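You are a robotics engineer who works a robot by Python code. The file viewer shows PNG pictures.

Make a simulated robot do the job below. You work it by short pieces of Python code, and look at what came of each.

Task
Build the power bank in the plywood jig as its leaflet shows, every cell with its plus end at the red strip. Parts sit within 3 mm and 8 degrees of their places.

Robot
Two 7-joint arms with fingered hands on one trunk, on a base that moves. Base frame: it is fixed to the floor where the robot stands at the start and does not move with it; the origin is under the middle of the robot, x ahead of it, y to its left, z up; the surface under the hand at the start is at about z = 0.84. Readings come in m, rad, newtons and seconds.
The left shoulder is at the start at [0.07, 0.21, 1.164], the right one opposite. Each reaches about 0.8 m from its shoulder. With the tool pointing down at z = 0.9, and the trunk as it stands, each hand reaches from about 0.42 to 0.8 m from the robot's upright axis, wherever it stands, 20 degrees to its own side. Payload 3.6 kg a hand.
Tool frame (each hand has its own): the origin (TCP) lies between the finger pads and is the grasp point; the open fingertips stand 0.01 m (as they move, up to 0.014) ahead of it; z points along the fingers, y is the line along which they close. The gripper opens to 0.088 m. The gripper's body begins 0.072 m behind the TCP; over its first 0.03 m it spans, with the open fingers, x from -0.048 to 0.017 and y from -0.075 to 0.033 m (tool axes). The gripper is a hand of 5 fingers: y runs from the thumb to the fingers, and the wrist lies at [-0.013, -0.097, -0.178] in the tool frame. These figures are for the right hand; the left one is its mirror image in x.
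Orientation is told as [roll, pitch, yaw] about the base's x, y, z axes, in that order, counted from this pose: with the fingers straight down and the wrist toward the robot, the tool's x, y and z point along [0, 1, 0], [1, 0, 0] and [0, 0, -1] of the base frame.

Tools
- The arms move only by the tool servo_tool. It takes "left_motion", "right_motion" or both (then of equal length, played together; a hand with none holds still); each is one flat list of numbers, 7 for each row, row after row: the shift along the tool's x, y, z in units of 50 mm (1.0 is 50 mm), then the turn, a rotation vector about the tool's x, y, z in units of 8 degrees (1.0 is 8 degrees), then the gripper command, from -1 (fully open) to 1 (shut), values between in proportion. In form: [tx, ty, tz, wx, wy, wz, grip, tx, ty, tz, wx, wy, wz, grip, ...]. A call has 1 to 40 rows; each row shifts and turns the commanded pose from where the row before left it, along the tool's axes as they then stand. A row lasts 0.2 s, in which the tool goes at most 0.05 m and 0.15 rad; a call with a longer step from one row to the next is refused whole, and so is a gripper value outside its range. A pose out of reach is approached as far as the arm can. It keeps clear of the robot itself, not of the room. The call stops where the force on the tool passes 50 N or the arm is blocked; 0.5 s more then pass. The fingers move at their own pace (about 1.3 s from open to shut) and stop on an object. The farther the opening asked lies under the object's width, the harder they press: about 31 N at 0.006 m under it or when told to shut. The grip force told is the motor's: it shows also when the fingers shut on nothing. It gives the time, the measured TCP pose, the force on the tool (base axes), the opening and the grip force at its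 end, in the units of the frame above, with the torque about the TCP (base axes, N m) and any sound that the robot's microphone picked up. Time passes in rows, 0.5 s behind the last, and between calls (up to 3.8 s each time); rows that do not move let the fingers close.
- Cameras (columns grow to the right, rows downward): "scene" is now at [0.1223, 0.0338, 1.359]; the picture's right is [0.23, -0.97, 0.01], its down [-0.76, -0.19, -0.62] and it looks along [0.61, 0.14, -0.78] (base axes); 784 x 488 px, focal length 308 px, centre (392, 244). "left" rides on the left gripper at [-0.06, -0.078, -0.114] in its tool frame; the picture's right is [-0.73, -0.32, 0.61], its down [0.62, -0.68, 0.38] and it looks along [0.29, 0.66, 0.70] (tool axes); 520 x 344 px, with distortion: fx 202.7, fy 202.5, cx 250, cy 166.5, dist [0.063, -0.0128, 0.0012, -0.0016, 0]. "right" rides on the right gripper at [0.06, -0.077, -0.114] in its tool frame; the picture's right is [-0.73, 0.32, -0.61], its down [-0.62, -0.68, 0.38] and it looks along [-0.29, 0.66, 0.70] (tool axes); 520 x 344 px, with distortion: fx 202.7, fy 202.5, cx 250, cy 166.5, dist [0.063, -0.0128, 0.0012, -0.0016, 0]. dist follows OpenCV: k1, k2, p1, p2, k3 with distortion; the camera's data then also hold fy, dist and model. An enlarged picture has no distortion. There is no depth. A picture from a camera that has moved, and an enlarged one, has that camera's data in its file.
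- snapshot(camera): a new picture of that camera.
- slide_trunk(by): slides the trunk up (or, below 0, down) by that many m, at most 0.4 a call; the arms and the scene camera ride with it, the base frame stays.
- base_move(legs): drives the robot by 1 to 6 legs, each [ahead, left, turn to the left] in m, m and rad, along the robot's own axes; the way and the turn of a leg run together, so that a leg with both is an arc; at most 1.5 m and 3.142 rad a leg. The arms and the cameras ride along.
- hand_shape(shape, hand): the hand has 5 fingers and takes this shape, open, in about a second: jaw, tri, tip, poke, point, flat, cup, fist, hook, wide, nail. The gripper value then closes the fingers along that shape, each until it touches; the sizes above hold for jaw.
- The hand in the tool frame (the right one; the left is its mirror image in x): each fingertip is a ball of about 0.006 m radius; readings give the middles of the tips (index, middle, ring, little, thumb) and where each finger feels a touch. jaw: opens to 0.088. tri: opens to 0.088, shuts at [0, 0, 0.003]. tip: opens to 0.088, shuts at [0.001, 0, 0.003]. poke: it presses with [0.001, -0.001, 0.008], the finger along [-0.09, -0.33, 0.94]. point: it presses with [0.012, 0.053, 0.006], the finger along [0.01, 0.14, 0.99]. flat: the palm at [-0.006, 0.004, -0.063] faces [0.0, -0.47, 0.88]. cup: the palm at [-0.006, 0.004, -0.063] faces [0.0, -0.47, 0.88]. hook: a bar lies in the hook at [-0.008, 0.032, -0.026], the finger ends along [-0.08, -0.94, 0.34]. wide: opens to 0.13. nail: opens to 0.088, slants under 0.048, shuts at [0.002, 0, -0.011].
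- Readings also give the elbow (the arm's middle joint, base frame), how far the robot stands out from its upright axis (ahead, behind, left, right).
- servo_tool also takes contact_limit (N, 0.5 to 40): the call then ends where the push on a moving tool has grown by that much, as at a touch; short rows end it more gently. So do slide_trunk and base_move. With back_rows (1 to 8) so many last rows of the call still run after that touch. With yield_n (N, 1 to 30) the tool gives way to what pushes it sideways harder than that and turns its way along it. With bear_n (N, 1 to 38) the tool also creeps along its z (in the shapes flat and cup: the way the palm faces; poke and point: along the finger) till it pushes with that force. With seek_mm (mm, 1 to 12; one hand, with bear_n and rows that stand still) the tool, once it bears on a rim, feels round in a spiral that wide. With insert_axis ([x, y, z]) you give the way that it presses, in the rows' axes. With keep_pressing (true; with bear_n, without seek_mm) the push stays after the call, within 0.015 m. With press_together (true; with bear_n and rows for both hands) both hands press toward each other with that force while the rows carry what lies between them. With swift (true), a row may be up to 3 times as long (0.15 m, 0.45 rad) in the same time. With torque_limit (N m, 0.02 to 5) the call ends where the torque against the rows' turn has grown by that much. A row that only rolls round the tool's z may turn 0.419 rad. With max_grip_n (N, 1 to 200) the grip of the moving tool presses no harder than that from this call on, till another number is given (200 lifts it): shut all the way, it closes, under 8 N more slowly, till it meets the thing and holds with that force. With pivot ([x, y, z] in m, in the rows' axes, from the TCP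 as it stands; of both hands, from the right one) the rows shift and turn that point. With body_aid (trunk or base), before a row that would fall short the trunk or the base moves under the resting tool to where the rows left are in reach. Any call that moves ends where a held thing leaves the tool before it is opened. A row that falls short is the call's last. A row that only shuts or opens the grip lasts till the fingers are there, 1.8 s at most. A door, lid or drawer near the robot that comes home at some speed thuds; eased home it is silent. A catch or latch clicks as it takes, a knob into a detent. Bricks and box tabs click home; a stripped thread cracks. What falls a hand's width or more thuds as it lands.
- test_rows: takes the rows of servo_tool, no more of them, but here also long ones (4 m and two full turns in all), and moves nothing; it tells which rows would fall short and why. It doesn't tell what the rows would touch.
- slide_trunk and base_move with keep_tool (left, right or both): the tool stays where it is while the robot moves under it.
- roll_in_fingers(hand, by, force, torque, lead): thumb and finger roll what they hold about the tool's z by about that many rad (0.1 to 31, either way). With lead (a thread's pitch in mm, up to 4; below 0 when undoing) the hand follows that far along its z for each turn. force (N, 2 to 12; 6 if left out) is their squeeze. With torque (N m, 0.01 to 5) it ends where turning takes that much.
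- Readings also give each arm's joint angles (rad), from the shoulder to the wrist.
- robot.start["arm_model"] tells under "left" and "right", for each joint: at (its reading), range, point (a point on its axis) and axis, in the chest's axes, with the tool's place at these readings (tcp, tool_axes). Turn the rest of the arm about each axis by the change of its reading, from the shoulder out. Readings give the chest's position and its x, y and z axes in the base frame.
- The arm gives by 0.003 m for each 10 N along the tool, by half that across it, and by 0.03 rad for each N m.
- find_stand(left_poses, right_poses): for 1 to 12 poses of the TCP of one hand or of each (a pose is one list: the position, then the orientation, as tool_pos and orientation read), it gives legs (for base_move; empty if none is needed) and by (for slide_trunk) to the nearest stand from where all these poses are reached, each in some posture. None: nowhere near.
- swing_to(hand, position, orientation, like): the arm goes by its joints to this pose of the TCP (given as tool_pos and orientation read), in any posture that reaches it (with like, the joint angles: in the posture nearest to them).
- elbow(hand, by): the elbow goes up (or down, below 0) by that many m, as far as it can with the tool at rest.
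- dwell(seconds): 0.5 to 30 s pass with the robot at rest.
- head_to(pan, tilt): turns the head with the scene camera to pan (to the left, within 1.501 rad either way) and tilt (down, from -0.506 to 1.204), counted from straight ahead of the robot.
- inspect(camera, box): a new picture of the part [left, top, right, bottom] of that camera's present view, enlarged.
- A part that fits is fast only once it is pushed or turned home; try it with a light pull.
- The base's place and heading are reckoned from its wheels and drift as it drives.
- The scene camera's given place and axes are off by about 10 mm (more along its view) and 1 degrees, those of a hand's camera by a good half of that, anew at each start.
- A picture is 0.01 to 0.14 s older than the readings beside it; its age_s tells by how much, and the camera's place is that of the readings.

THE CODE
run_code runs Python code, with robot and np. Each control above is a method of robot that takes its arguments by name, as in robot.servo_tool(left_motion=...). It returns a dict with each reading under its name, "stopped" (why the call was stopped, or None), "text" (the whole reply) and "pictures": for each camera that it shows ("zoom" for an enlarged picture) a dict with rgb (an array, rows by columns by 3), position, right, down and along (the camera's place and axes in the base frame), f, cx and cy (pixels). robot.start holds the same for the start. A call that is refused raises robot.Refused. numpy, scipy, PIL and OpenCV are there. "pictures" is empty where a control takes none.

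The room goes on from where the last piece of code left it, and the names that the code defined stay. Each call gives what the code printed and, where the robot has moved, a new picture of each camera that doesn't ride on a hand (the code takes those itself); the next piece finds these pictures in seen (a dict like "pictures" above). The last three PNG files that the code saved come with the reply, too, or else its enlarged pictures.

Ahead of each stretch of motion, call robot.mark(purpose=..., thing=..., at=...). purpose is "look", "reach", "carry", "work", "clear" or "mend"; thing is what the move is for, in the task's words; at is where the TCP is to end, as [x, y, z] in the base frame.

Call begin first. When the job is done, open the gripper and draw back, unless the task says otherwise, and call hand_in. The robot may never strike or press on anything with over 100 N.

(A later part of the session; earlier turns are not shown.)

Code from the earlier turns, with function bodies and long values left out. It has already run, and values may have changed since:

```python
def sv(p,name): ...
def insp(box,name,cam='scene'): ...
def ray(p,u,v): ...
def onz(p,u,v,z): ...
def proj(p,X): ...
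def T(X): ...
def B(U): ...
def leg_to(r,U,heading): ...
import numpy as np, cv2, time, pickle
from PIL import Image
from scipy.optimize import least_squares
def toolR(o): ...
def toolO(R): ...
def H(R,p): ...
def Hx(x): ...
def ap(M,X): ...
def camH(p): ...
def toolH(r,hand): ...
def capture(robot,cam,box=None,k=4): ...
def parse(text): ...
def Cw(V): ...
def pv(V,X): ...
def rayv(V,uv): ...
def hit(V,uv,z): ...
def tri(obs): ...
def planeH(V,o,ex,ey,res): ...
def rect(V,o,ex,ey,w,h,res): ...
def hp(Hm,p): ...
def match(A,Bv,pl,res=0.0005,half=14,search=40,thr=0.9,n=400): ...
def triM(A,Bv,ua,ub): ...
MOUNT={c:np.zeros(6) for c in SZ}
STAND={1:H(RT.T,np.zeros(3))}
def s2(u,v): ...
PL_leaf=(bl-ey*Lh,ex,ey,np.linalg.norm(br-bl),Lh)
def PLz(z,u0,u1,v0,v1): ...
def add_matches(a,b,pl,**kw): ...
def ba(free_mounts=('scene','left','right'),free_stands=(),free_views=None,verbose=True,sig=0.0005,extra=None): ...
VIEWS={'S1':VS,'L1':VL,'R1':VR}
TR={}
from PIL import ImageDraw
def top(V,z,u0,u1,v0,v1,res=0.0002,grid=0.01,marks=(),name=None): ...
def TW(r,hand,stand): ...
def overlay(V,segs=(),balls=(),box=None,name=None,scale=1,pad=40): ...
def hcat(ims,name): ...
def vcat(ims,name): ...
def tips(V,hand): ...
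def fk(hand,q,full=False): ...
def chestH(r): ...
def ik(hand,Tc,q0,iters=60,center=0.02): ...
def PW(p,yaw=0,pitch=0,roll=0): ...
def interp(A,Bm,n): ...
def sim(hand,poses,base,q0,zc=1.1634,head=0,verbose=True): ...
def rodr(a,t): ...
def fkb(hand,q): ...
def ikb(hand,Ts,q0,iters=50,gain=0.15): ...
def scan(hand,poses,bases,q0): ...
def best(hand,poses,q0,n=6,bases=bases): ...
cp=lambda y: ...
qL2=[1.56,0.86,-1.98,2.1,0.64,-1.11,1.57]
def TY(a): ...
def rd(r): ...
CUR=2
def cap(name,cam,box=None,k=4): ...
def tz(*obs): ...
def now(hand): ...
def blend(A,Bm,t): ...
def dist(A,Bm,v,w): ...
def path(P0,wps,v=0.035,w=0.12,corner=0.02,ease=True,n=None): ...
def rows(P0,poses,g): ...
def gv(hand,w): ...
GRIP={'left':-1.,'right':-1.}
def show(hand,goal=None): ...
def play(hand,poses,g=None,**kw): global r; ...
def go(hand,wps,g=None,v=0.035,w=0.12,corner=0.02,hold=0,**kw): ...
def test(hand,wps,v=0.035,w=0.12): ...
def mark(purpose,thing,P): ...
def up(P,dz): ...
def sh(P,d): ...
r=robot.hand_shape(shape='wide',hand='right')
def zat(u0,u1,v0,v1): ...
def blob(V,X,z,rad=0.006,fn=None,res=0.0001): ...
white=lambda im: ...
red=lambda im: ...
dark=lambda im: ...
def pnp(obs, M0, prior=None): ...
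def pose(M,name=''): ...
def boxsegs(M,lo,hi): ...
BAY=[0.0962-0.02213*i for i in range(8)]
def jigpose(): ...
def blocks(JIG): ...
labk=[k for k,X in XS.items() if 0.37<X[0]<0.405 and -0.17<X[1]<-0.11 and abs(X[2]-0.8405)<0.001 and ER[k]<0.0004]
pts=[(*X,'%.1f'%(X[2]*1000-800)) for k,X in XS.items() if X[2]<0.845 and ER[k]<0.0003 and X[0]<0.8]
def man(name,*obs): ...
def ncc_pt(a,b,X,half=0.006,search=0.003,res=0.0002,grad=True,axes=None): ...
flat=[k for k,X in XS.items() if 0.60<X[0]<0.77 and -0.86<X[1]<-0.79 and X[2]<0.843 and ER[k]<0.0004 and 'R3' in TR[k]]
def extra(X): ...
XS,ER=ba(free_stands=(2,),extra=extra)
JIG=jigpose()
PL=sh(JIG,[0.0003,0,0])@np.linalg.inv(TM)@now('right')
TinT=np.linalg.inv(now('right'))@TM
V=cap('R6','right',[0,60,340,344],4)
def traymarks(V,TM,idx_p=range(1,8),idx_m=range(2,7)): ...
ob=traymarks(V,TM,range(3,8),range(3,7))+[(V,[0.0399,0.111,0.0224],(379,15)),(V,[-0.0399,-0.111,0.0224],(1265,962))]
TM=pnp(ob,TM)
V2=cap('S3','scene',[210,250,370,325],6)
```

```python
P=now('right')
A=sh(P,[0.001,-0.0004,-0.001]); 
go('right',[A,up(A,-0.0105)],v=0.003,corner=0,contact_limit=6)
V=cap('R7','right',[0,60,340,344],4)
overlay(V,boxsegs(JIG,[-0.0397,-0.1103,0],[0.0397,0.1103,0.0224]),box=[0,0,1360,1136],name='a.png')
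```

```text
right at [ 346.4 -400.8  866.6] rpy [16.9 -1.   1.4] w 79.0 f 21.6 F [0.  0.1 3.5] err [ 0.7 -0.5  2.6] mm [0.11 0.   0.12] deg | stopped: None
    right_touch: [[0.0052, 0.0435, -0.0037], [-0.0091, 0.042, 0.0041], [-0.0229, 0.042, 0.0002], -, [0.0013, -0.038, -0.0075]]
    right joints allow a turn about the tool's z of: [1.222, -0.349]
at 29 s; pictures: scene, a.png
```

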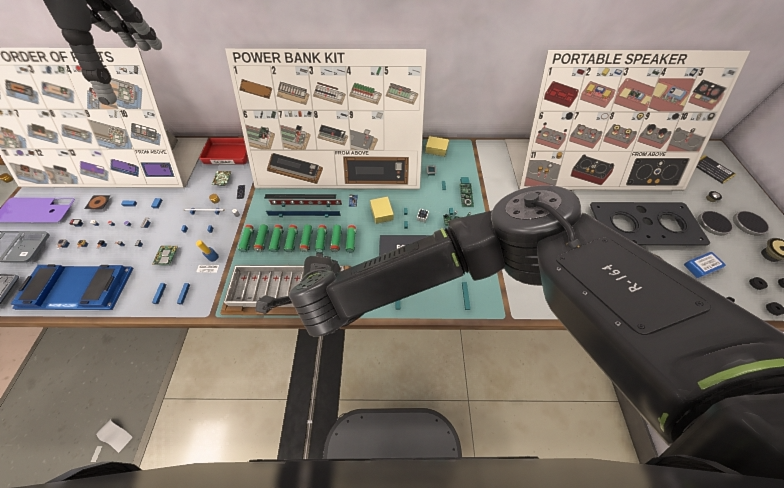

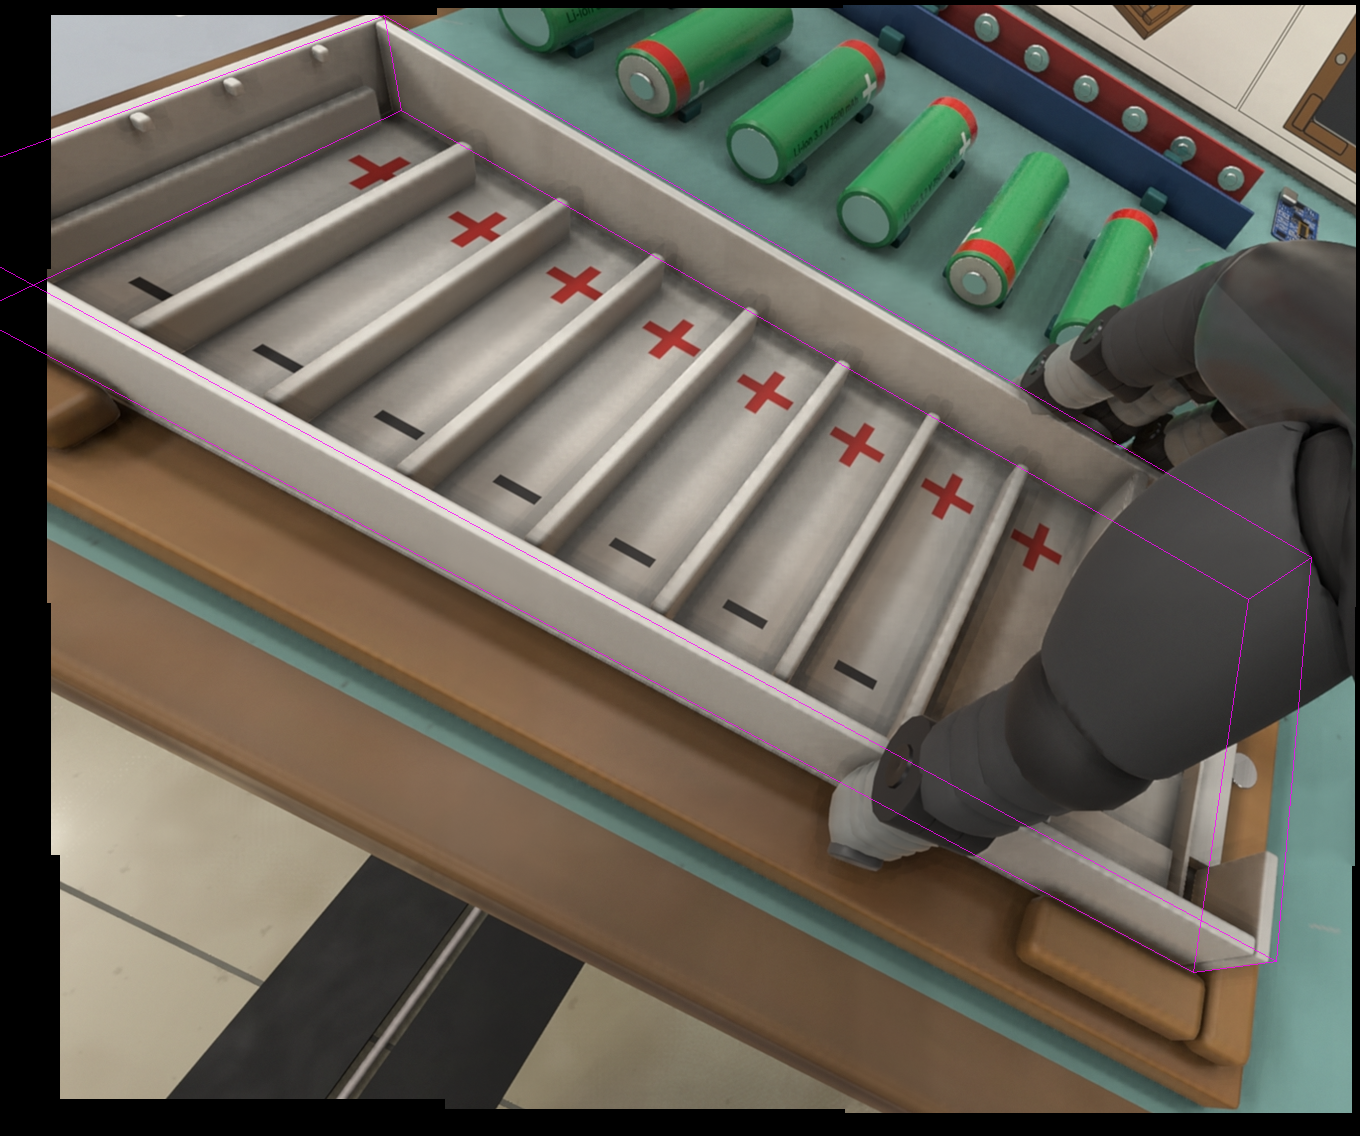

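```python
P=now('right')
HB=PW([0.33,-1.104,0.92],5.4)
test('right',[up(P,0.07),PW([0.35,-0.8,0.96],3),HB])
mark('clear','tray of the power bank',HB)
play('right',[up(P,0.001)],g=gv('right',0.100))
P=now('right')
go('right',[up(P,0.07),PW([0.35,-0.8,0.96],3),HB],corner=0.04)
V=cap('S4','scene',[200,180,400,325],6)
top(V,0.8733,0.295,0.40,-0.475,-0.225,res=0.0002,name='a.png')
```

```text
24 right hand would fall short: row 22 (row 22: joint 7 at its end (1 is at the shoulder); short by 0.009 m and 0.0 rad; another posture of the arm reaches the last pose; with body_aid the robot looks for a place from which the rows are in reach)
right fingertips at the last pose, as now bent (base frame): [[0.685, -0.932, 0.914], [0.69, -0.946, 0.913], [0.694, -0.958, 0.917], [0.703, -0.969, 0.934], [0.605, -0.971, 0.914]]
right at [ 345.9 -400.   864.3] rpy [16.9 -1.   1.3] w 83.0 f 0.1 F [0.8 0.2 2.2] err [-0.6  0.8 -3.3] mm [ 0.   -0.   -0.11] deg | stopped: None
    right_touch: [[0.0051, 0.0429, -0.0054], -, -, -, -]
    right joints allow a turn about the tool's z of: [1.222, -0.349]
right at [  333.7 -1057.2   925.8] rpy [-0.1 -0.3  4.9] w 101.1 f 0.2 F [-0.1  0.7 -0.2] err [ 3.7 46.8  5.8] mm [-0.03 -0.29 -0.46] deg | stopped: None
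    right hand out of reach, approached as far as the arm can: row 22 (row 22: joint 7 at its end (1 is at the shoulder); short by 0.016 m and 0.0 rad)
    right joints allow a turn about the tool's z of: [0.0, 0.0]
at 36 s; pictures: scene, a.png
```

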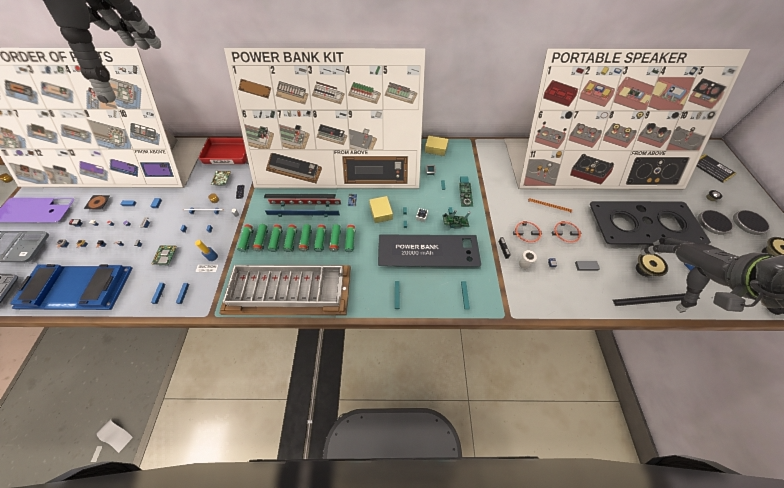

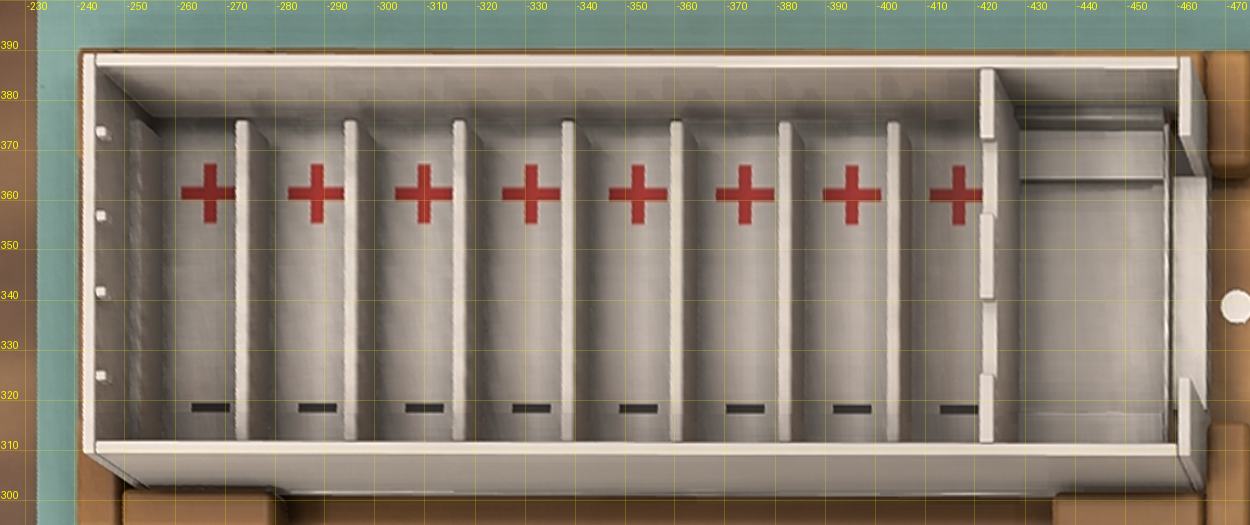

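```python
print(r['right_joint angles'])
vcat([top(VIEWS[n],0.858,0.52,0.615,-0.45,-0.235,res=0.0002) for n in ('S4','L1','L2')],'a.png')
def face(V,u,v0,v1,z0,z1,res=0.0002,grid=0.01):
    im,Hm=rect(V,np.array([u,v1,z1]),np.array([0,-1.,0]),np.array([0,0,-1.]),v1-v0,z1-z0,res); I=Image.fromarray(im); d=ImageDraw.Draw(I,'RGBA')
    for z in np.arange(np.ceil(z0/grid),z1/grid+1e-6)*grid:
        y=(z1-z)/res; d.line([(0,y),(I.width,y)],fill=(255,255,0,50)); d.text((1,y-11),'%d'%round(z*1000),fill=(255,255,0,255))
    for v in np.arange(np.ceil(v0/grid),v1/grid+1e-6)*grid:
        x=(v1-v)/res; d.line([(x,0),(x,I.height)],fill=(255,255,0,50)); d.text((x+2,0),'%d'%round(v*1000),fill=(255,255,0,255))
    return I
vcat([top(VIEWS[n],0.858,0.52,0.615,-0.45,-0.235,res=0.0002) for n in ('R5','R1')],'b.png')
```

```text
[1.22, 1.763, -1.817, 1.874, -1.824, 0.342, -2.969]
at 36 s; pictures: a.png, b.png
```

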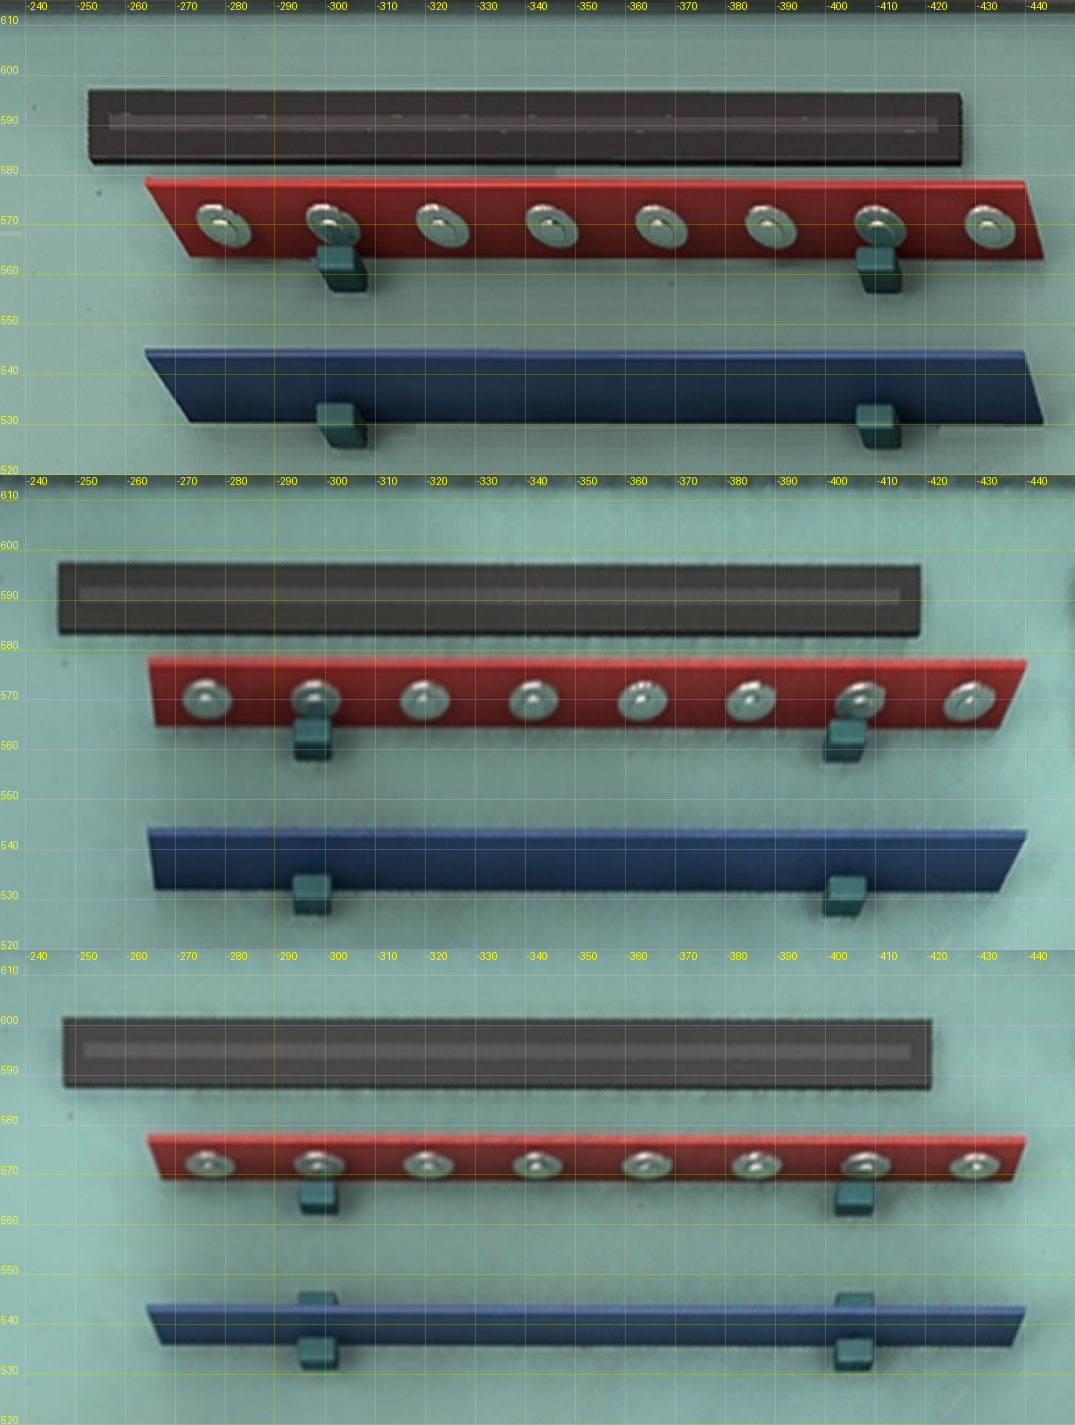

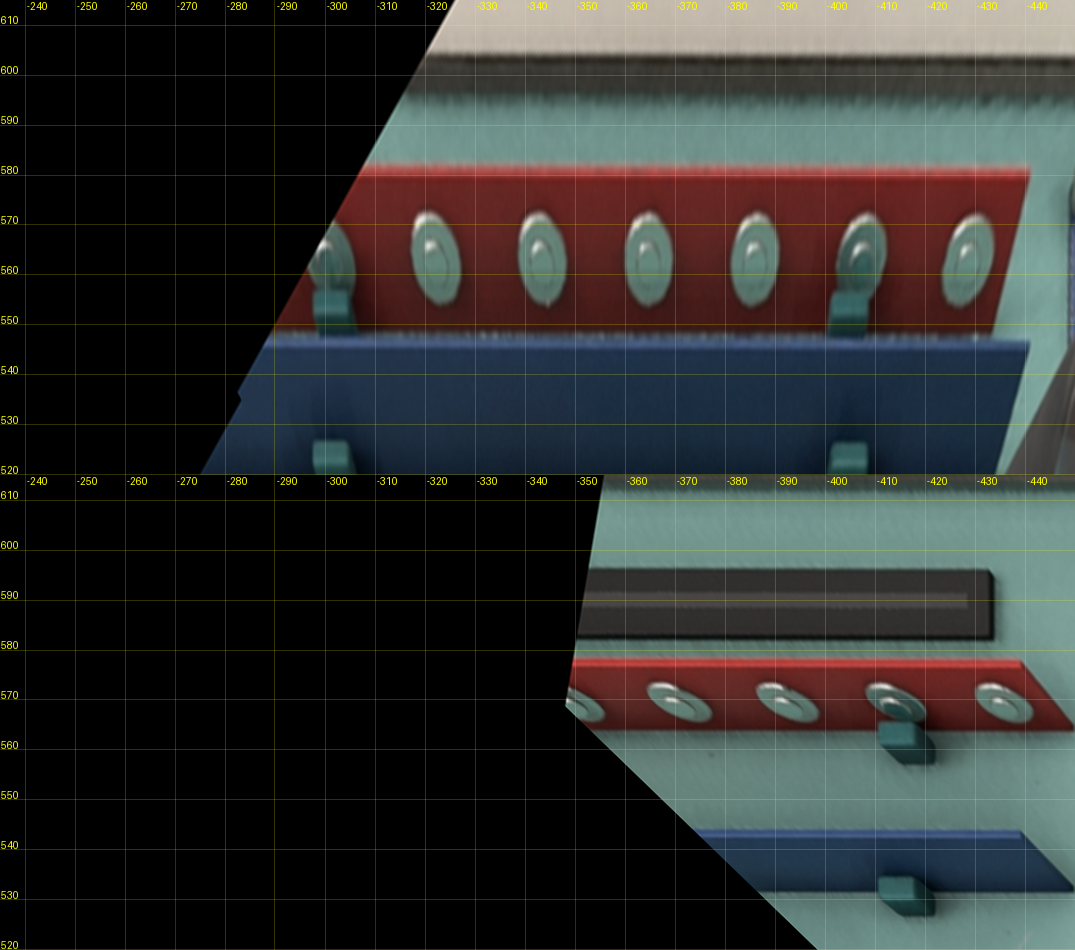

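```python
def baseW(): return STAND[CUR]@chestH(r)
def ikW(hand,P,q0):
    q,m,el=ikb(hand,(np.linalg.inv(baseW())@P)[None],q0,iters=100); return q[0],m[0]
HS=PW([0.5427,-0.352,0.93],0)
q1,m=ikW('left',HS,qL2); print(q1,m)
q0=np.array(r['left_joint angles'])
for t in np.linspace(0,1,11):
    Tt,p,a=fk('left',q0+(q1-q0)*t,True); W=baseW()
    print('%.1f'%t,ap(W,Tt[:3,3]),'z axis',(W@Tt)[:3,2],'wrist',ap(W,p[5]),'elbow',ap(W,p[3]))
```

```text
[ 1.406   0.8435 -1.8252  1.6542  0.775  -0.839   1.1955] 0.574709163271022
0.0 [ 0.4215 -0.3107  1.2624] z axis [-0.0071  0.0073 -0.9999] wrist [ 0.3258 -0.3001  1.441 ] elbow [ 0.0882 -0.1291  1.4433]
0.1 [ 0.4294 -0.2361  1.251 ] z axis [ 0.0514 -0.0692 -0.9963] wrist [ 0.3229 -0.2304  1.4236] elbow [ 0.0594 -0.1036  1.4119]
0.2 [ 0.4309 -0.1786  1.2206] z axis [ 0.0926 -0.1453 -0.985 ] wrist [ 0.3192 -0.1739  1.3899] elbow [ 0.0413 -0.084   1.3729]
0.3 [ 0.4333 -0.1445  1.1749] z axis [ 0.1126 -0.2187 -0.9693] wrist [ 0.3206 -0.1365  1.3435] elbow [ 0.0357 -0.0709  1.33  ]
0.4 [ 0.4409 -0.1363  1.121 ] z axis [ 0.1099 -0.2835 -0.9526] wrist [ 0.3303 -0.1214  1.2905] elbow [ 0.0432 -0.0649  1.2876]
0.5 [ 0.4547 -0.1524  1.0668] z axis [ 0.0857 -0.3311 -0.9397] wrist [ 0.3484 -0.1289  1.2381] elbow [ 0.0629 -0.0659  1.2497]
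0.6 [ 0.4725 -0.1876  1.0189] z axis [ 0.0458 -0.3507 -0.9354] wrist [ 0.372  -0.1563  1.1924] elbow [ 0.0926 -0.0737  1.22  ]
0.7 [ 0.4913 -0.2341  0.9809] z axis [ 0.0009 -0.3318 -0.9433] wrist [ 0.3965 -0.1983  1.1567] elbow [ 0.1292 -0.0877  1.2011]
0.8 [ 0.5088 -0.2825  0.9536] z axis [-0.033  -0.267  -0.9631] wrist [ 0.418  -0.2478  1.1318] elbow [ 0.1693 -0.1071  1.1947]
0.9 [ 0.5251 -0.3241  0.9367] z axis [-0.0383 -0.1545 -0.9873] wrist [ 0.4343 -0.2973  1.1161] elbow [ 0.209  -0.1309  1.201 ]
1.0 [ 0.5427 -0.352   0.93  ] z axis [ 0. -0. -1.] wrist [ 0.4458 -0.3394  1.1078] elbow [ 0.2449 -0.1582  1.2195]
at 36 s; pictures: none, as the robot has not moved
```

```python
def swing(hand,P,like):
    global r
    Pb=np.linalg.inv(STAND[CUR])@P
    r=robot.swing_to(hand=hand,position=[float(x) for x in Pb[:3,3]],orientation=[float(x) for x in toolO(Pb[:3,:3])],like=[float(x) for x in like]); show(hand,P); print(r[hand+'_joint angles'])
def shape(hand,s):
    global r
    r=robot.hand_shape(shape=s,hand=hand); GRIP[hand]=-1.; print(s,r[hand+'_width'],r[hand+'_fingertips'])
mark('reach','blue strip',[0.5427,-0.352,0.859])
shape('left','tri')
swing('left',HS,q1)
V=cap('L3','left',[130,0,520,344],4)
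Image.fromarray(V['img']).save('a.png')
```

```text
tri 0.0862 [[-0.0074, 0.0493, 0.0019], [0.0068, 0.0502, 0.003], [0.0207, -0.0058, -0.0436], [0.0296, -0.0076, -0.0474], [0.0001, -0.05, 0.0013]]
left at [ 543.6 -352.   930.3] rpy [0.1 0.1 0. ] w 86.2 f 0.1 F [-0.8  0.1 -0.3] err [ 0.9 -0.   0.3] mm [0.11 0.11 0.01] deg | stopped: None
[1.34, 0.806, -1.742, 1.611, 0.771, -0.88, 1.152]
at 41 s; pictures: scene, a.png
```

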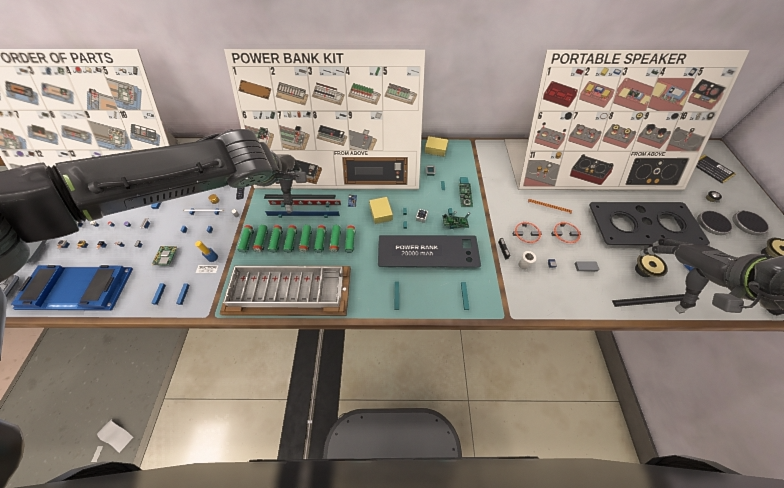

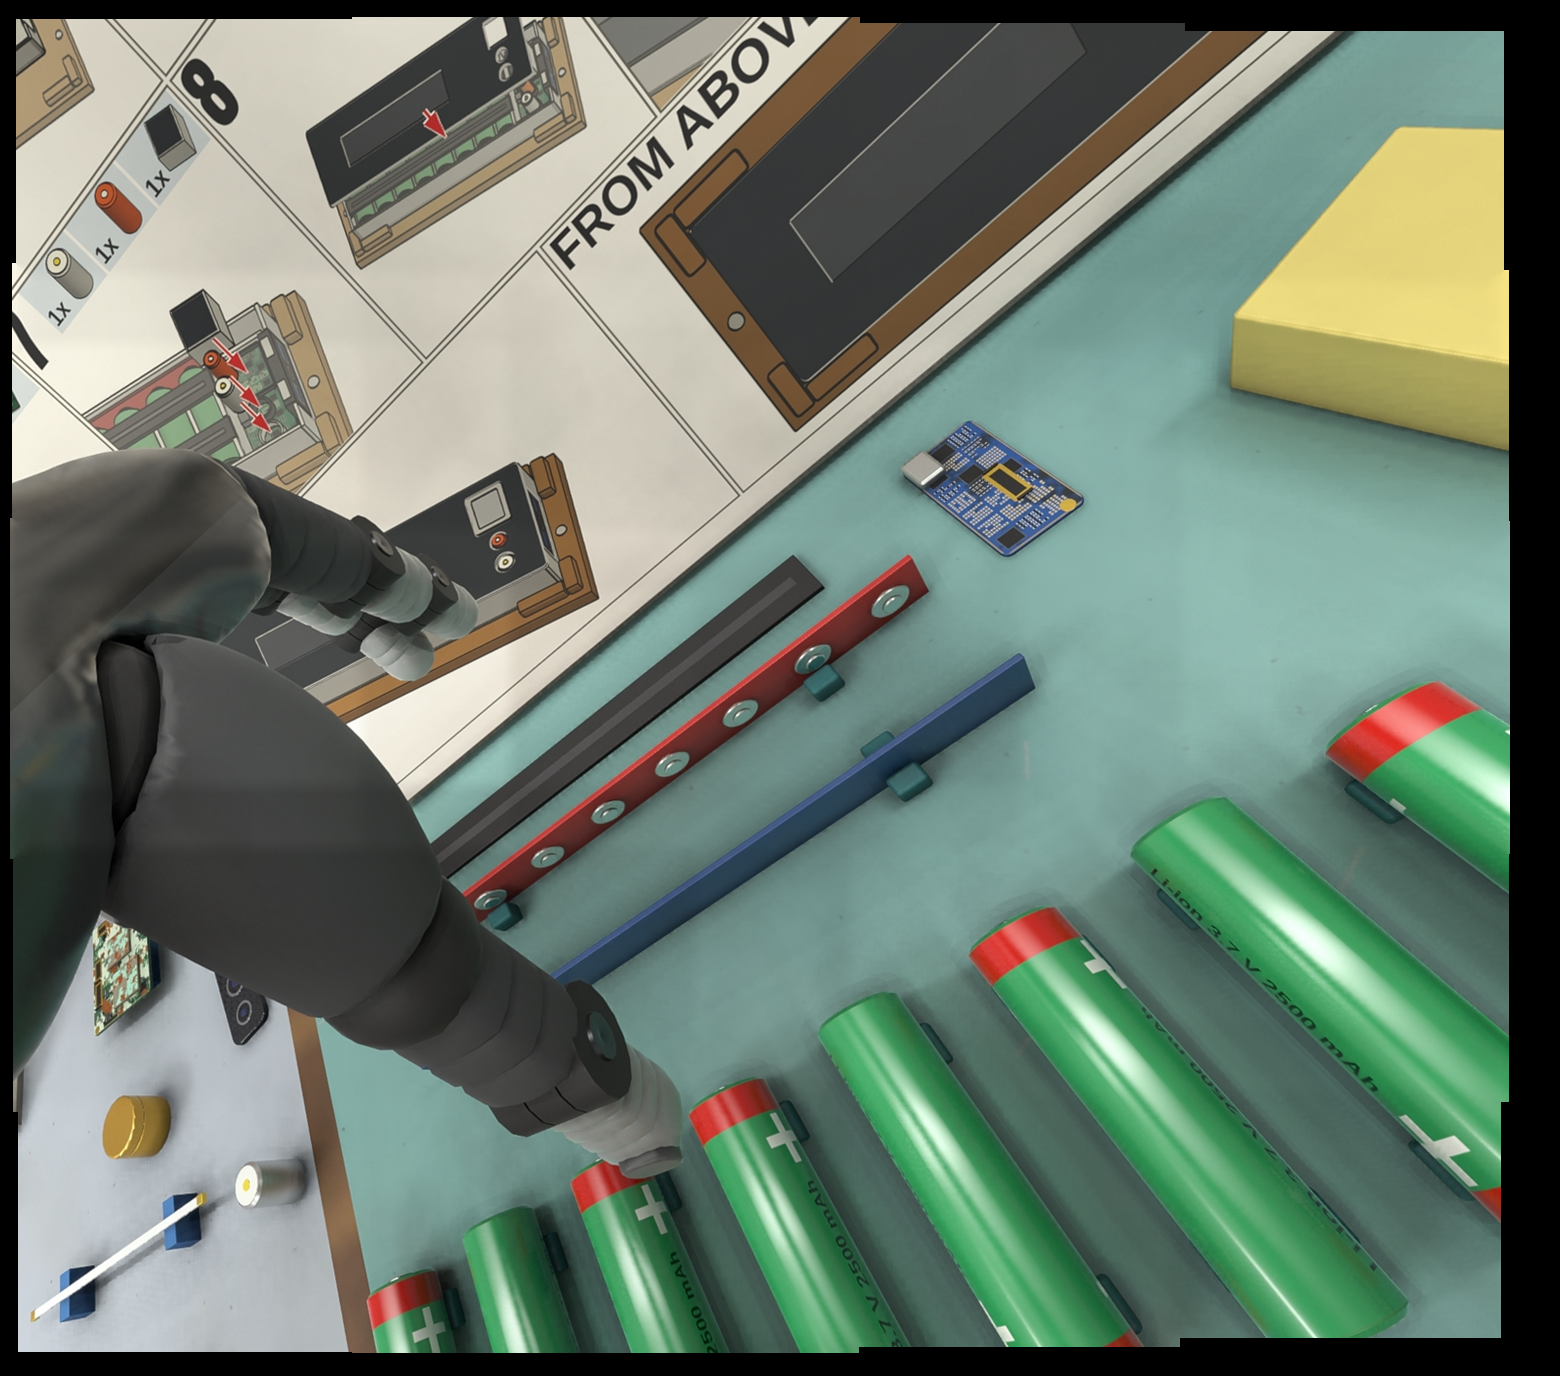

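```python
t=time.time()
for a in ('S2','L2'):
    print(add_matches(a,'L3',PL_leaf,res=0.0005,search=16,thr=0.92),add_matches(a,'L3',PLz(0.843,0.42,0.72,-0.56,-0.05),res=0.0004,search=18,half=14,thr=0.9))
XS,ER=ba(free_stands=(2,),extra=extra); print(extra(XS),time.time()-t)
JIG=jigpose(); pose(JIG,'jig')
vcat([top(VIEWS[n],0.8598,0.525,0.615,-0.45,-0.235,res=0.0002) for n in ('S4','L3','R5')],'a.png')
```

```text
52 59
28 53
L1 297 med mrad 0.03 dx [-0.1  0.1 -0.3 -0.3 -0.1  0.4]
L2 711 med mrad 0.05 dx [ 0.3  0.2  0.5 -0.6  0.4  0.8]
L3 192 med mrad 0.04 dx [-0.2 -0.3 -0.1  0.7 -0.3 -0.6]
R1 119 med mrad 0.06 dx [ 0.2 -0.1  0.1  0.1  0.7  0. ]
R2 338 med mrad 0.09 dx [-0.   0.2  0.6 -0.6  0.9 -0.6]
R3 125 med mrad 0.13 dx [ 0.2 -0.2 -0.3  0.7  0.7  1.2]
R5 32 med mrad 0.12 dx [-0.4  0.1 -0.4  0.1 -1.1 -0.3]
S1 878 med mrad 0.06 dx [-0.  -0.   0.1 -0.1  0.4  0.5]
S2 1038 med mrad 0.07 dx [ 0.   0.  -0.1 -0.2 -0.3 -0.3]
scene [-0.8 -4.  18.4 -9.5  4.7  8.8] +- [1.2 1.1 1.2 2.  2.  2.2]
left [-3.   1.7  4.8 -2.1 -1.2  7.7] +- [1.1 1.  1.  2.  1.9 2. ]
right [ 0.8 -0.1 -1.3  4.5 14.9  3.4] +- [0.6 0.7 1.  1.8 1.7 1.9]
[-0.2185 -0.2075  0.1416 -0.0529] 15.82707405090332
jig discs [ 348.6 -234.7  851.2] [ 348.  -468.5  851.2] 0.23387097025665204
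jig [ 348.3 -351.6  850.9] rpy [ 0.    0.   -0.15]
at 41 s; pictures: a.png
```

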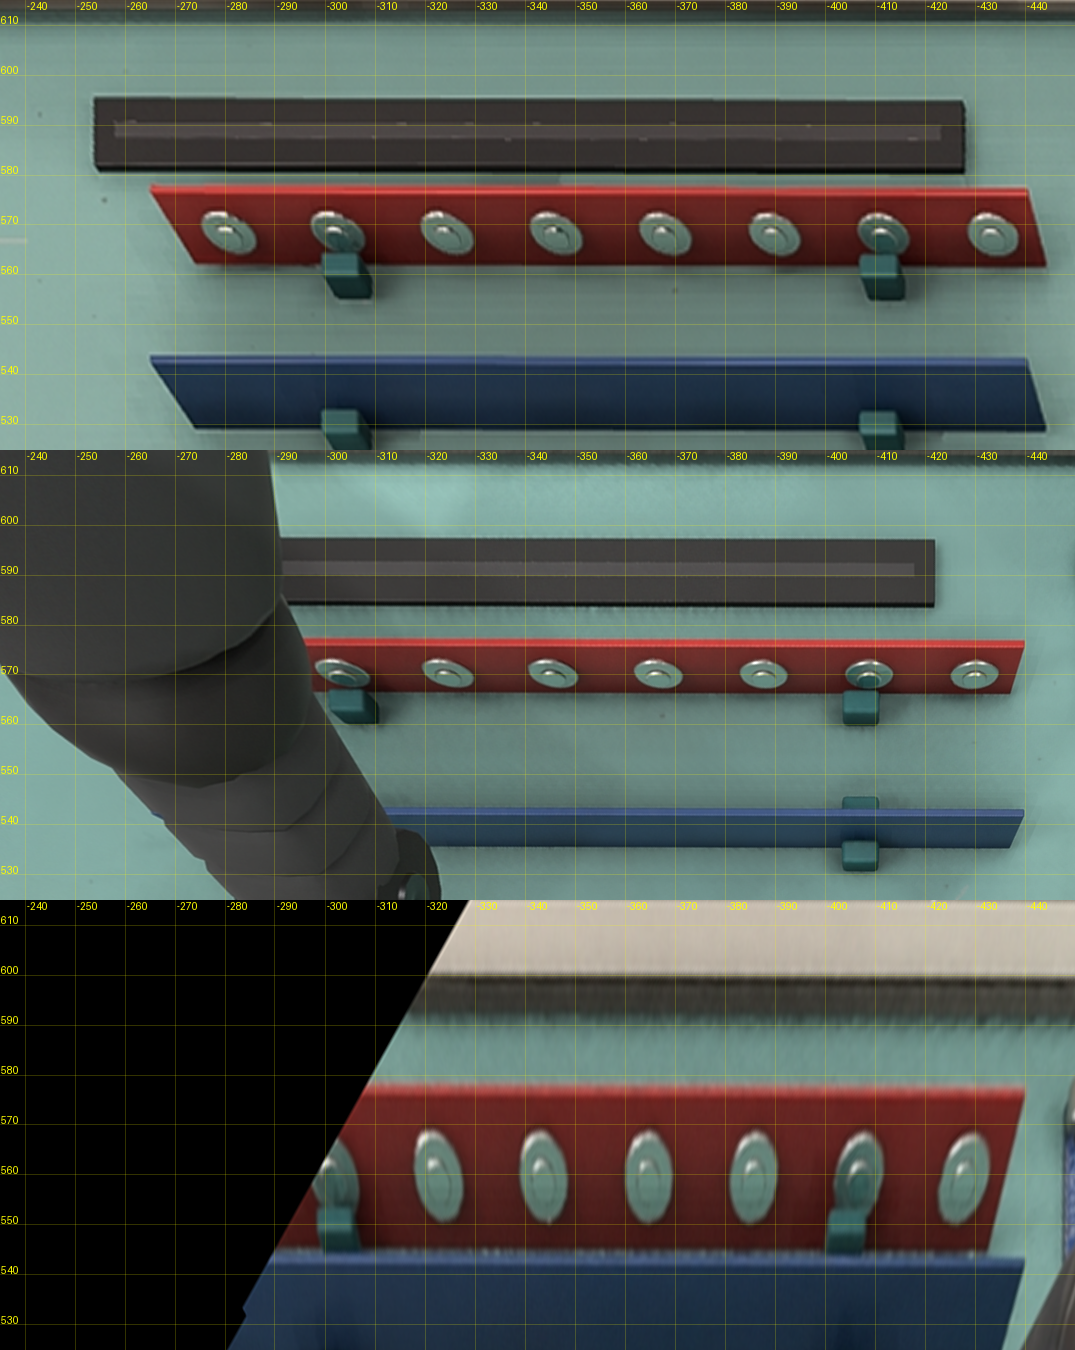

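```python
def play(hand,poses,g=None,**kw):
    global r
    if g is None: g=GRIP[hand]
    P0=kw.pop('start',None)
    if P0 is None: P0=now(hand)
    r=robot.servo_tool(**{hand+'_motion':rows(P0,poses,g)},**kw)
    GRIP[hand]=float(np.ravel(g)[-1]); show(hand,poses[-1]); return r
def grip(hand,w,n=1,**kw):
    global r
    g=1. if w is None else gv(hand,w)
    r=robot.servo_tool(**{hand+'_motion':[0,0,0,0,0,0,float(g)]*n},**kw); GRIP[hand]=g; show(hand); print('    tips',np.round(np.array(r[hand+'_fingertips'])*1000,1).tolist())
def ok(hand,ps,start=None):
    t=robot.test_rows(**{hand+'_motion':rows(now(hand) if start is None else start,ps,GRIP[hand])})
    if 'every row is in reach' not in t['text']: print('NOT OK:',t['text']); return False
    return True
def go(hand,wps,g=None,v=0.035,w=0.12,corner=0.02,hold=0,start=None,force=False,**kw):
    P0=now(hand) if start is None else start
    ps=path(P0,wps,v,w,corner); ps+=[ps[-1]]*hold
    if not force and not ok(hand,ps,P0): raise RuntimeError('rows fall short')
    return play(hand,ps,g,start=P0,**kw)
def truetool(V):
    # tool pose as the registered hand camera has it
    C=STAND[V['stand']]@V['C']@Hx(MOUNT[V['cam']]); return Cw(V)@np.linalg.inv(C)@TW(V['rd'],V['cam'],V['stand'])
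pose(truetool(VIEWS['L3'])); pose(now('left'))
G=PW([0.5424,-0.3522,0.860],0)
mark('reach','blue strip',G)
go('left',[up(G,0.03),G],g=gv('left',0.016),v=0.014,start=truetool(VIEWS['L3']))
print(r['left_fingertips'])
V=cap('L4','left',[200,80,520,344],4)
overlay(V,balls=[(c,0.006) for c in tips(V,'left')],box=[0,0,1280,1056],name='a.png')
```

```text
[ 544.  -352.3  930.7] rpy [-179.94   -0.09   90.02]
 [ 543.7 -352.2  930.3] rpy [-179.89   -0.11   90.01]
left at [ 542.6 -351.2  859.5] rpy [0.1 0.1 0. ] w 15.5 f 0.0 F [ 0.9 -0.3  0. ] err [ 0.2  1.  -0.5] mm [0.11 0.11 0.01] deg | stopped: None
    left joints allow a turn about the tool's z of: [0.349, -1.745]
[[-0.008, 0.0137, 0.0029], [0.0076, 0.0134, 0.0025], [0.0213, -0.0061, -0.0463], [0.0295, -0.0063, -0.0521], [0.0006, -0.014, 0.002]]
at 43 s; pictures: scene, a.png
```

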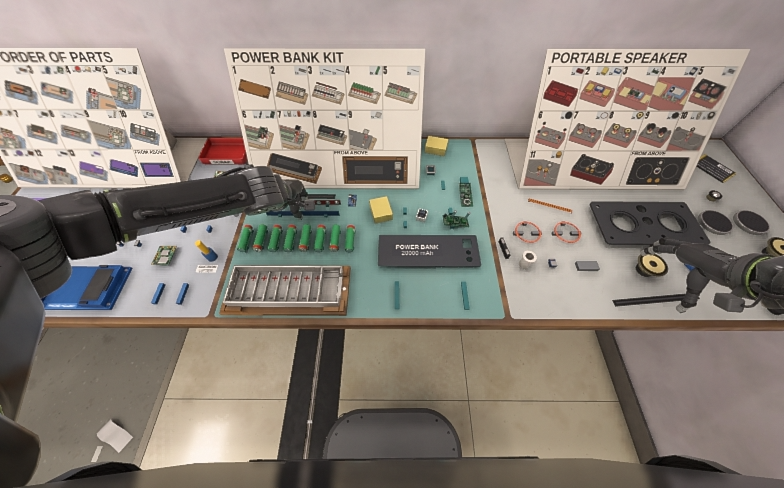

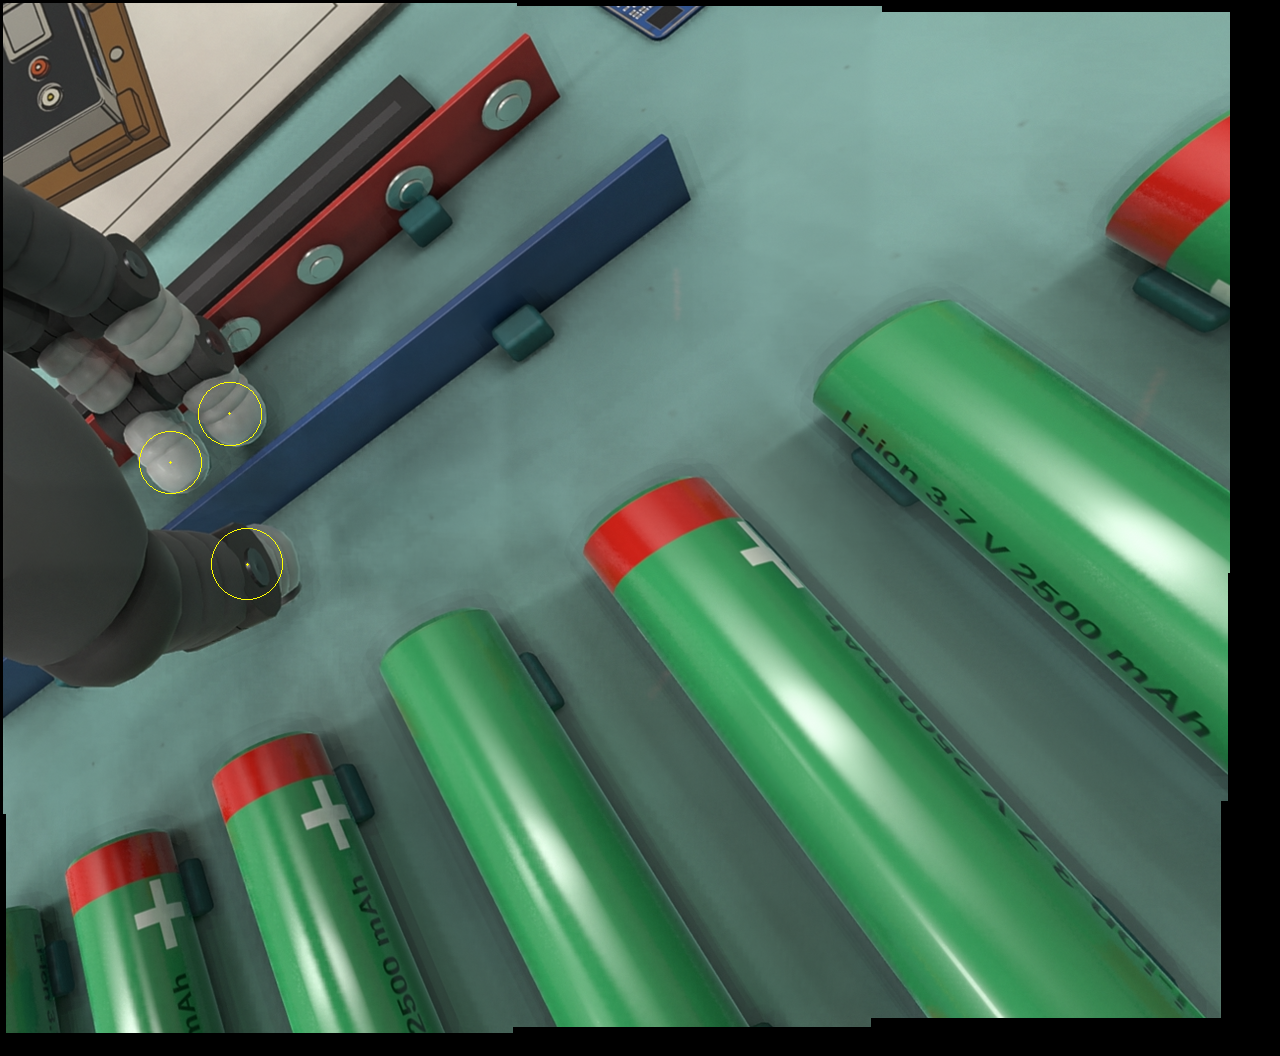

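```python
grip('left',None,max_grip_n=10)
V=cap('L5','left',[200,80,420,260],5)
STRIP=np.array([0.0008,0.0876,0.0185])
def stripsegs(M): return boxsegs(M,[-STRIP[0],-STRIP[1],-STRIP[2]],[STRIP[0],STRIP[1],0])
BS=H(np.eye(3),[0.5424,-0.3522,0.860])
overlay(V,stripsegs(BS),balls=[(c,0.006) for c in tips(V,'left')],box=[0,0,1100,900],name='a.png')
```

```text
left at [ 540.7 -351.3  858.2] rpy [0.1 0.1 0. ] w 1.4 f 10.1 F [ 2.5 -1.   0.2] | stopped: None
    left_touch: [[-0.0072, 0.0021, 0.0029], [0.008, 0.0028, 0.0033], -, -, [-0.0004, -0.001, 0.0027]]
    left joints allow a turn about the tool's z of: [0.349, -1.745]
    tips [[-7.1, 6.7, 3.2], [7.3, 6.4, 3.2], [21.0, -5.7, -51.3], [29.8, -5.6, -56.1], [-0.4, -4.7, 1.5]]
at 44 s; pictures: scene, a.png
```

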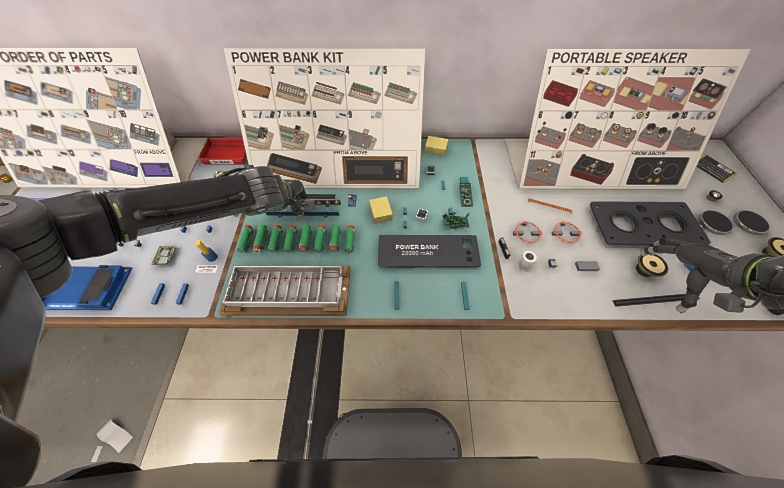

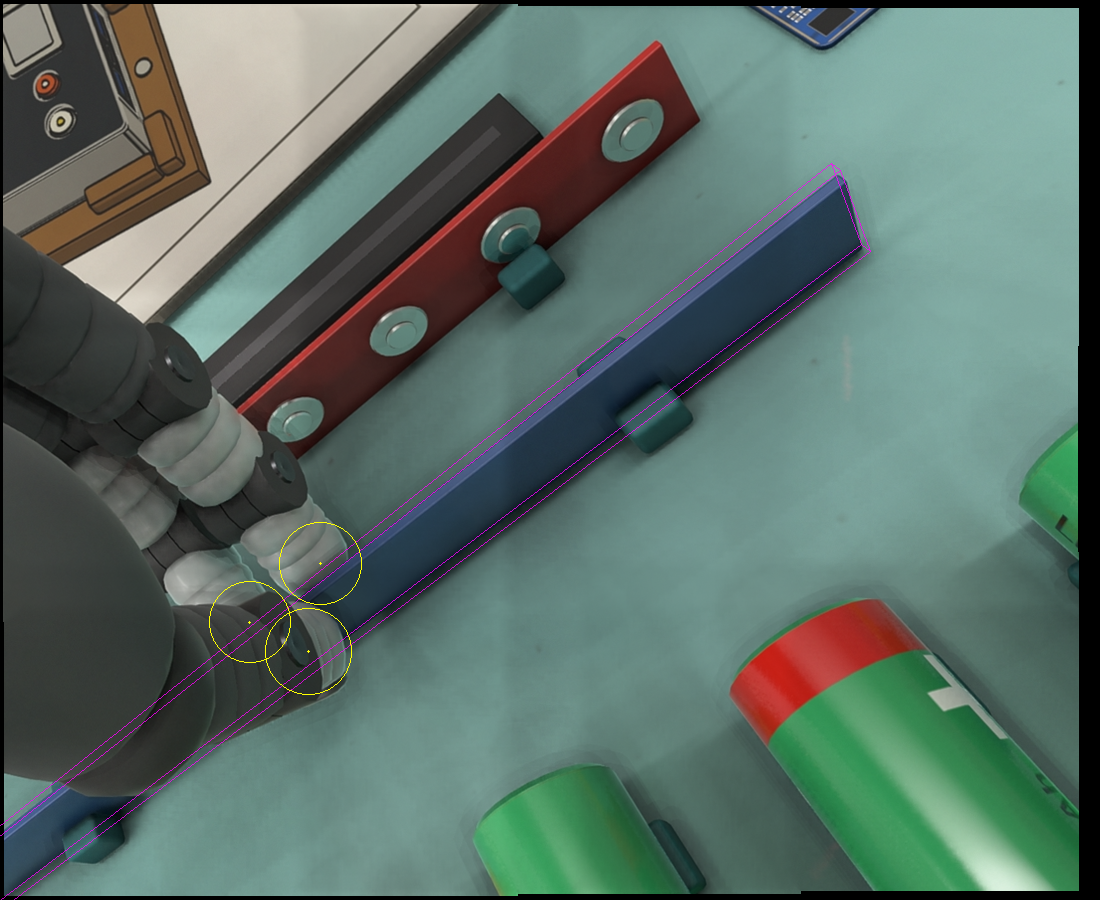

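```python
def register(name,refs=('S2','L2'),planes=None,search=14,verbose=True):
    global XS,ER
    planes=planes or [(PL_leaf,0.0005),(PLz(0.843,0.27,0.72,-0.8,-0.05),0.0004)]
    n=[add_matches(a,name,pl,res=res,search=search,thr=0.92) for a in refs for pl,res in planes]
    V=VIEWS[name]; keys=[k for k in TR if name in TR[k]]
    X=[];U=[]
    for k in keys:
        ob=[(VIEWS[v],uv) for v,uv in TR[k].items() if v!=name and v in VIEWS]
        if len(ob)<2: continue
        x,e=tri(ob)
        ds=np.array([rayv(a,b)[1] for a,b in ob])
        if max(e)<0.0002 and (ds@ds.T).min()<0.99: X.append(x); U.append(TR[k][name])
    X=np.array(X);U=np.array(U)
    def f(x):
        V['dx']=x; e=(pv(V,X)-U)/V['K'][0,0]/0.0005; nn=np.linalg.norm(e,axis=1,keepdims=True)+1e-9
        return np.concatenate([(e*np.sqrt(np.log1p(nn**2))/nn).ravel(),x/np.array([.0008]*3+[.002]*3)])
    if len(X)>=3:
        s=least_squares(f,np.zeros(6),x_scale=1e-3); V['dx']=s.x
        e=np.linalg.norm(pv(V,X)-U,axis=1)/V['K'][0,0]
        if verbose: print('register',name,n,len(X),'med mrad %.2f'%(1e3*np.median(e)),np.round(s.x*1000,1))
    else: print('register',name,'too few',n)
    for k in keys:
        del TR[k][name]
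        if len(TR[k])<2: del TR[k]
register('S4',refs=('S2','S1'))
V=VIEWS['S4']
ob=traymarks(V,JIG,range(1,7),range(0,7))
for X,u_,v_ in (([0.0397,0.1103,0.0224],389,-242),([-0.0397,0.1103,0.0224],309.7,-242)): pass
TRAY=pnp(ob,JIG,prior=[.002,.002,.0002,.001,.001,.01]); pose(TRAY,'tray'); pose(JIG,'jig')
top(V,0.8733,0.295,0.40,-0.475,-0.225,res=0.0002,name='a.png')
P=now('left'); SinT=np.linalg.inv(P)@BS
HP=PW([0.3125,-0.3325,0.8955],0)
mark('carry','blue strip',[0.3125,-0.3325,0.881])
go('left',[up(P,0.04),PW([0.36,-0.336,0.905],0),HP],v=0.028,corner=0.02)
V=cap('L6','left',[200,60,480,344],4)
Image.fromarray(V['img']).save('b.png')
V2=cap('S5','scene',[200,180,400,325],6)
Image.fromarray(V2['img']).save('c.png')
```

```text
register S4 too few [0, 145, 0, 100]
pnp rms mrad 0.21 max 0.53
tray [ 349.4 -352.5  850.9] rpy [ 0.    0.   -0.24]
jig [ 348.3 -351.6  850.9] rpy [ 0.    0.   -0.15]
left at [ 314.  -333.6  896.2] rpy [-0.5 -0.1  0.1] w 1.0 f 9.8 F [ 0.3  0.3 -0.4] err [ 1.5 -1.1  0.7] mm [-0.46 -0.12  0.12] deg | stopped: None
    left_touch: [[-0.0069, 0.0017, 0.0037], [0.0072, 0.0027, 0.0033], -, -, [-0.0004, -0.001, 0.0022]]
    left joints allow a turn about the tool's z of: [0.698, -0.349]
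at 47 s; pictures: scene, a.png, b.png, c.png
```

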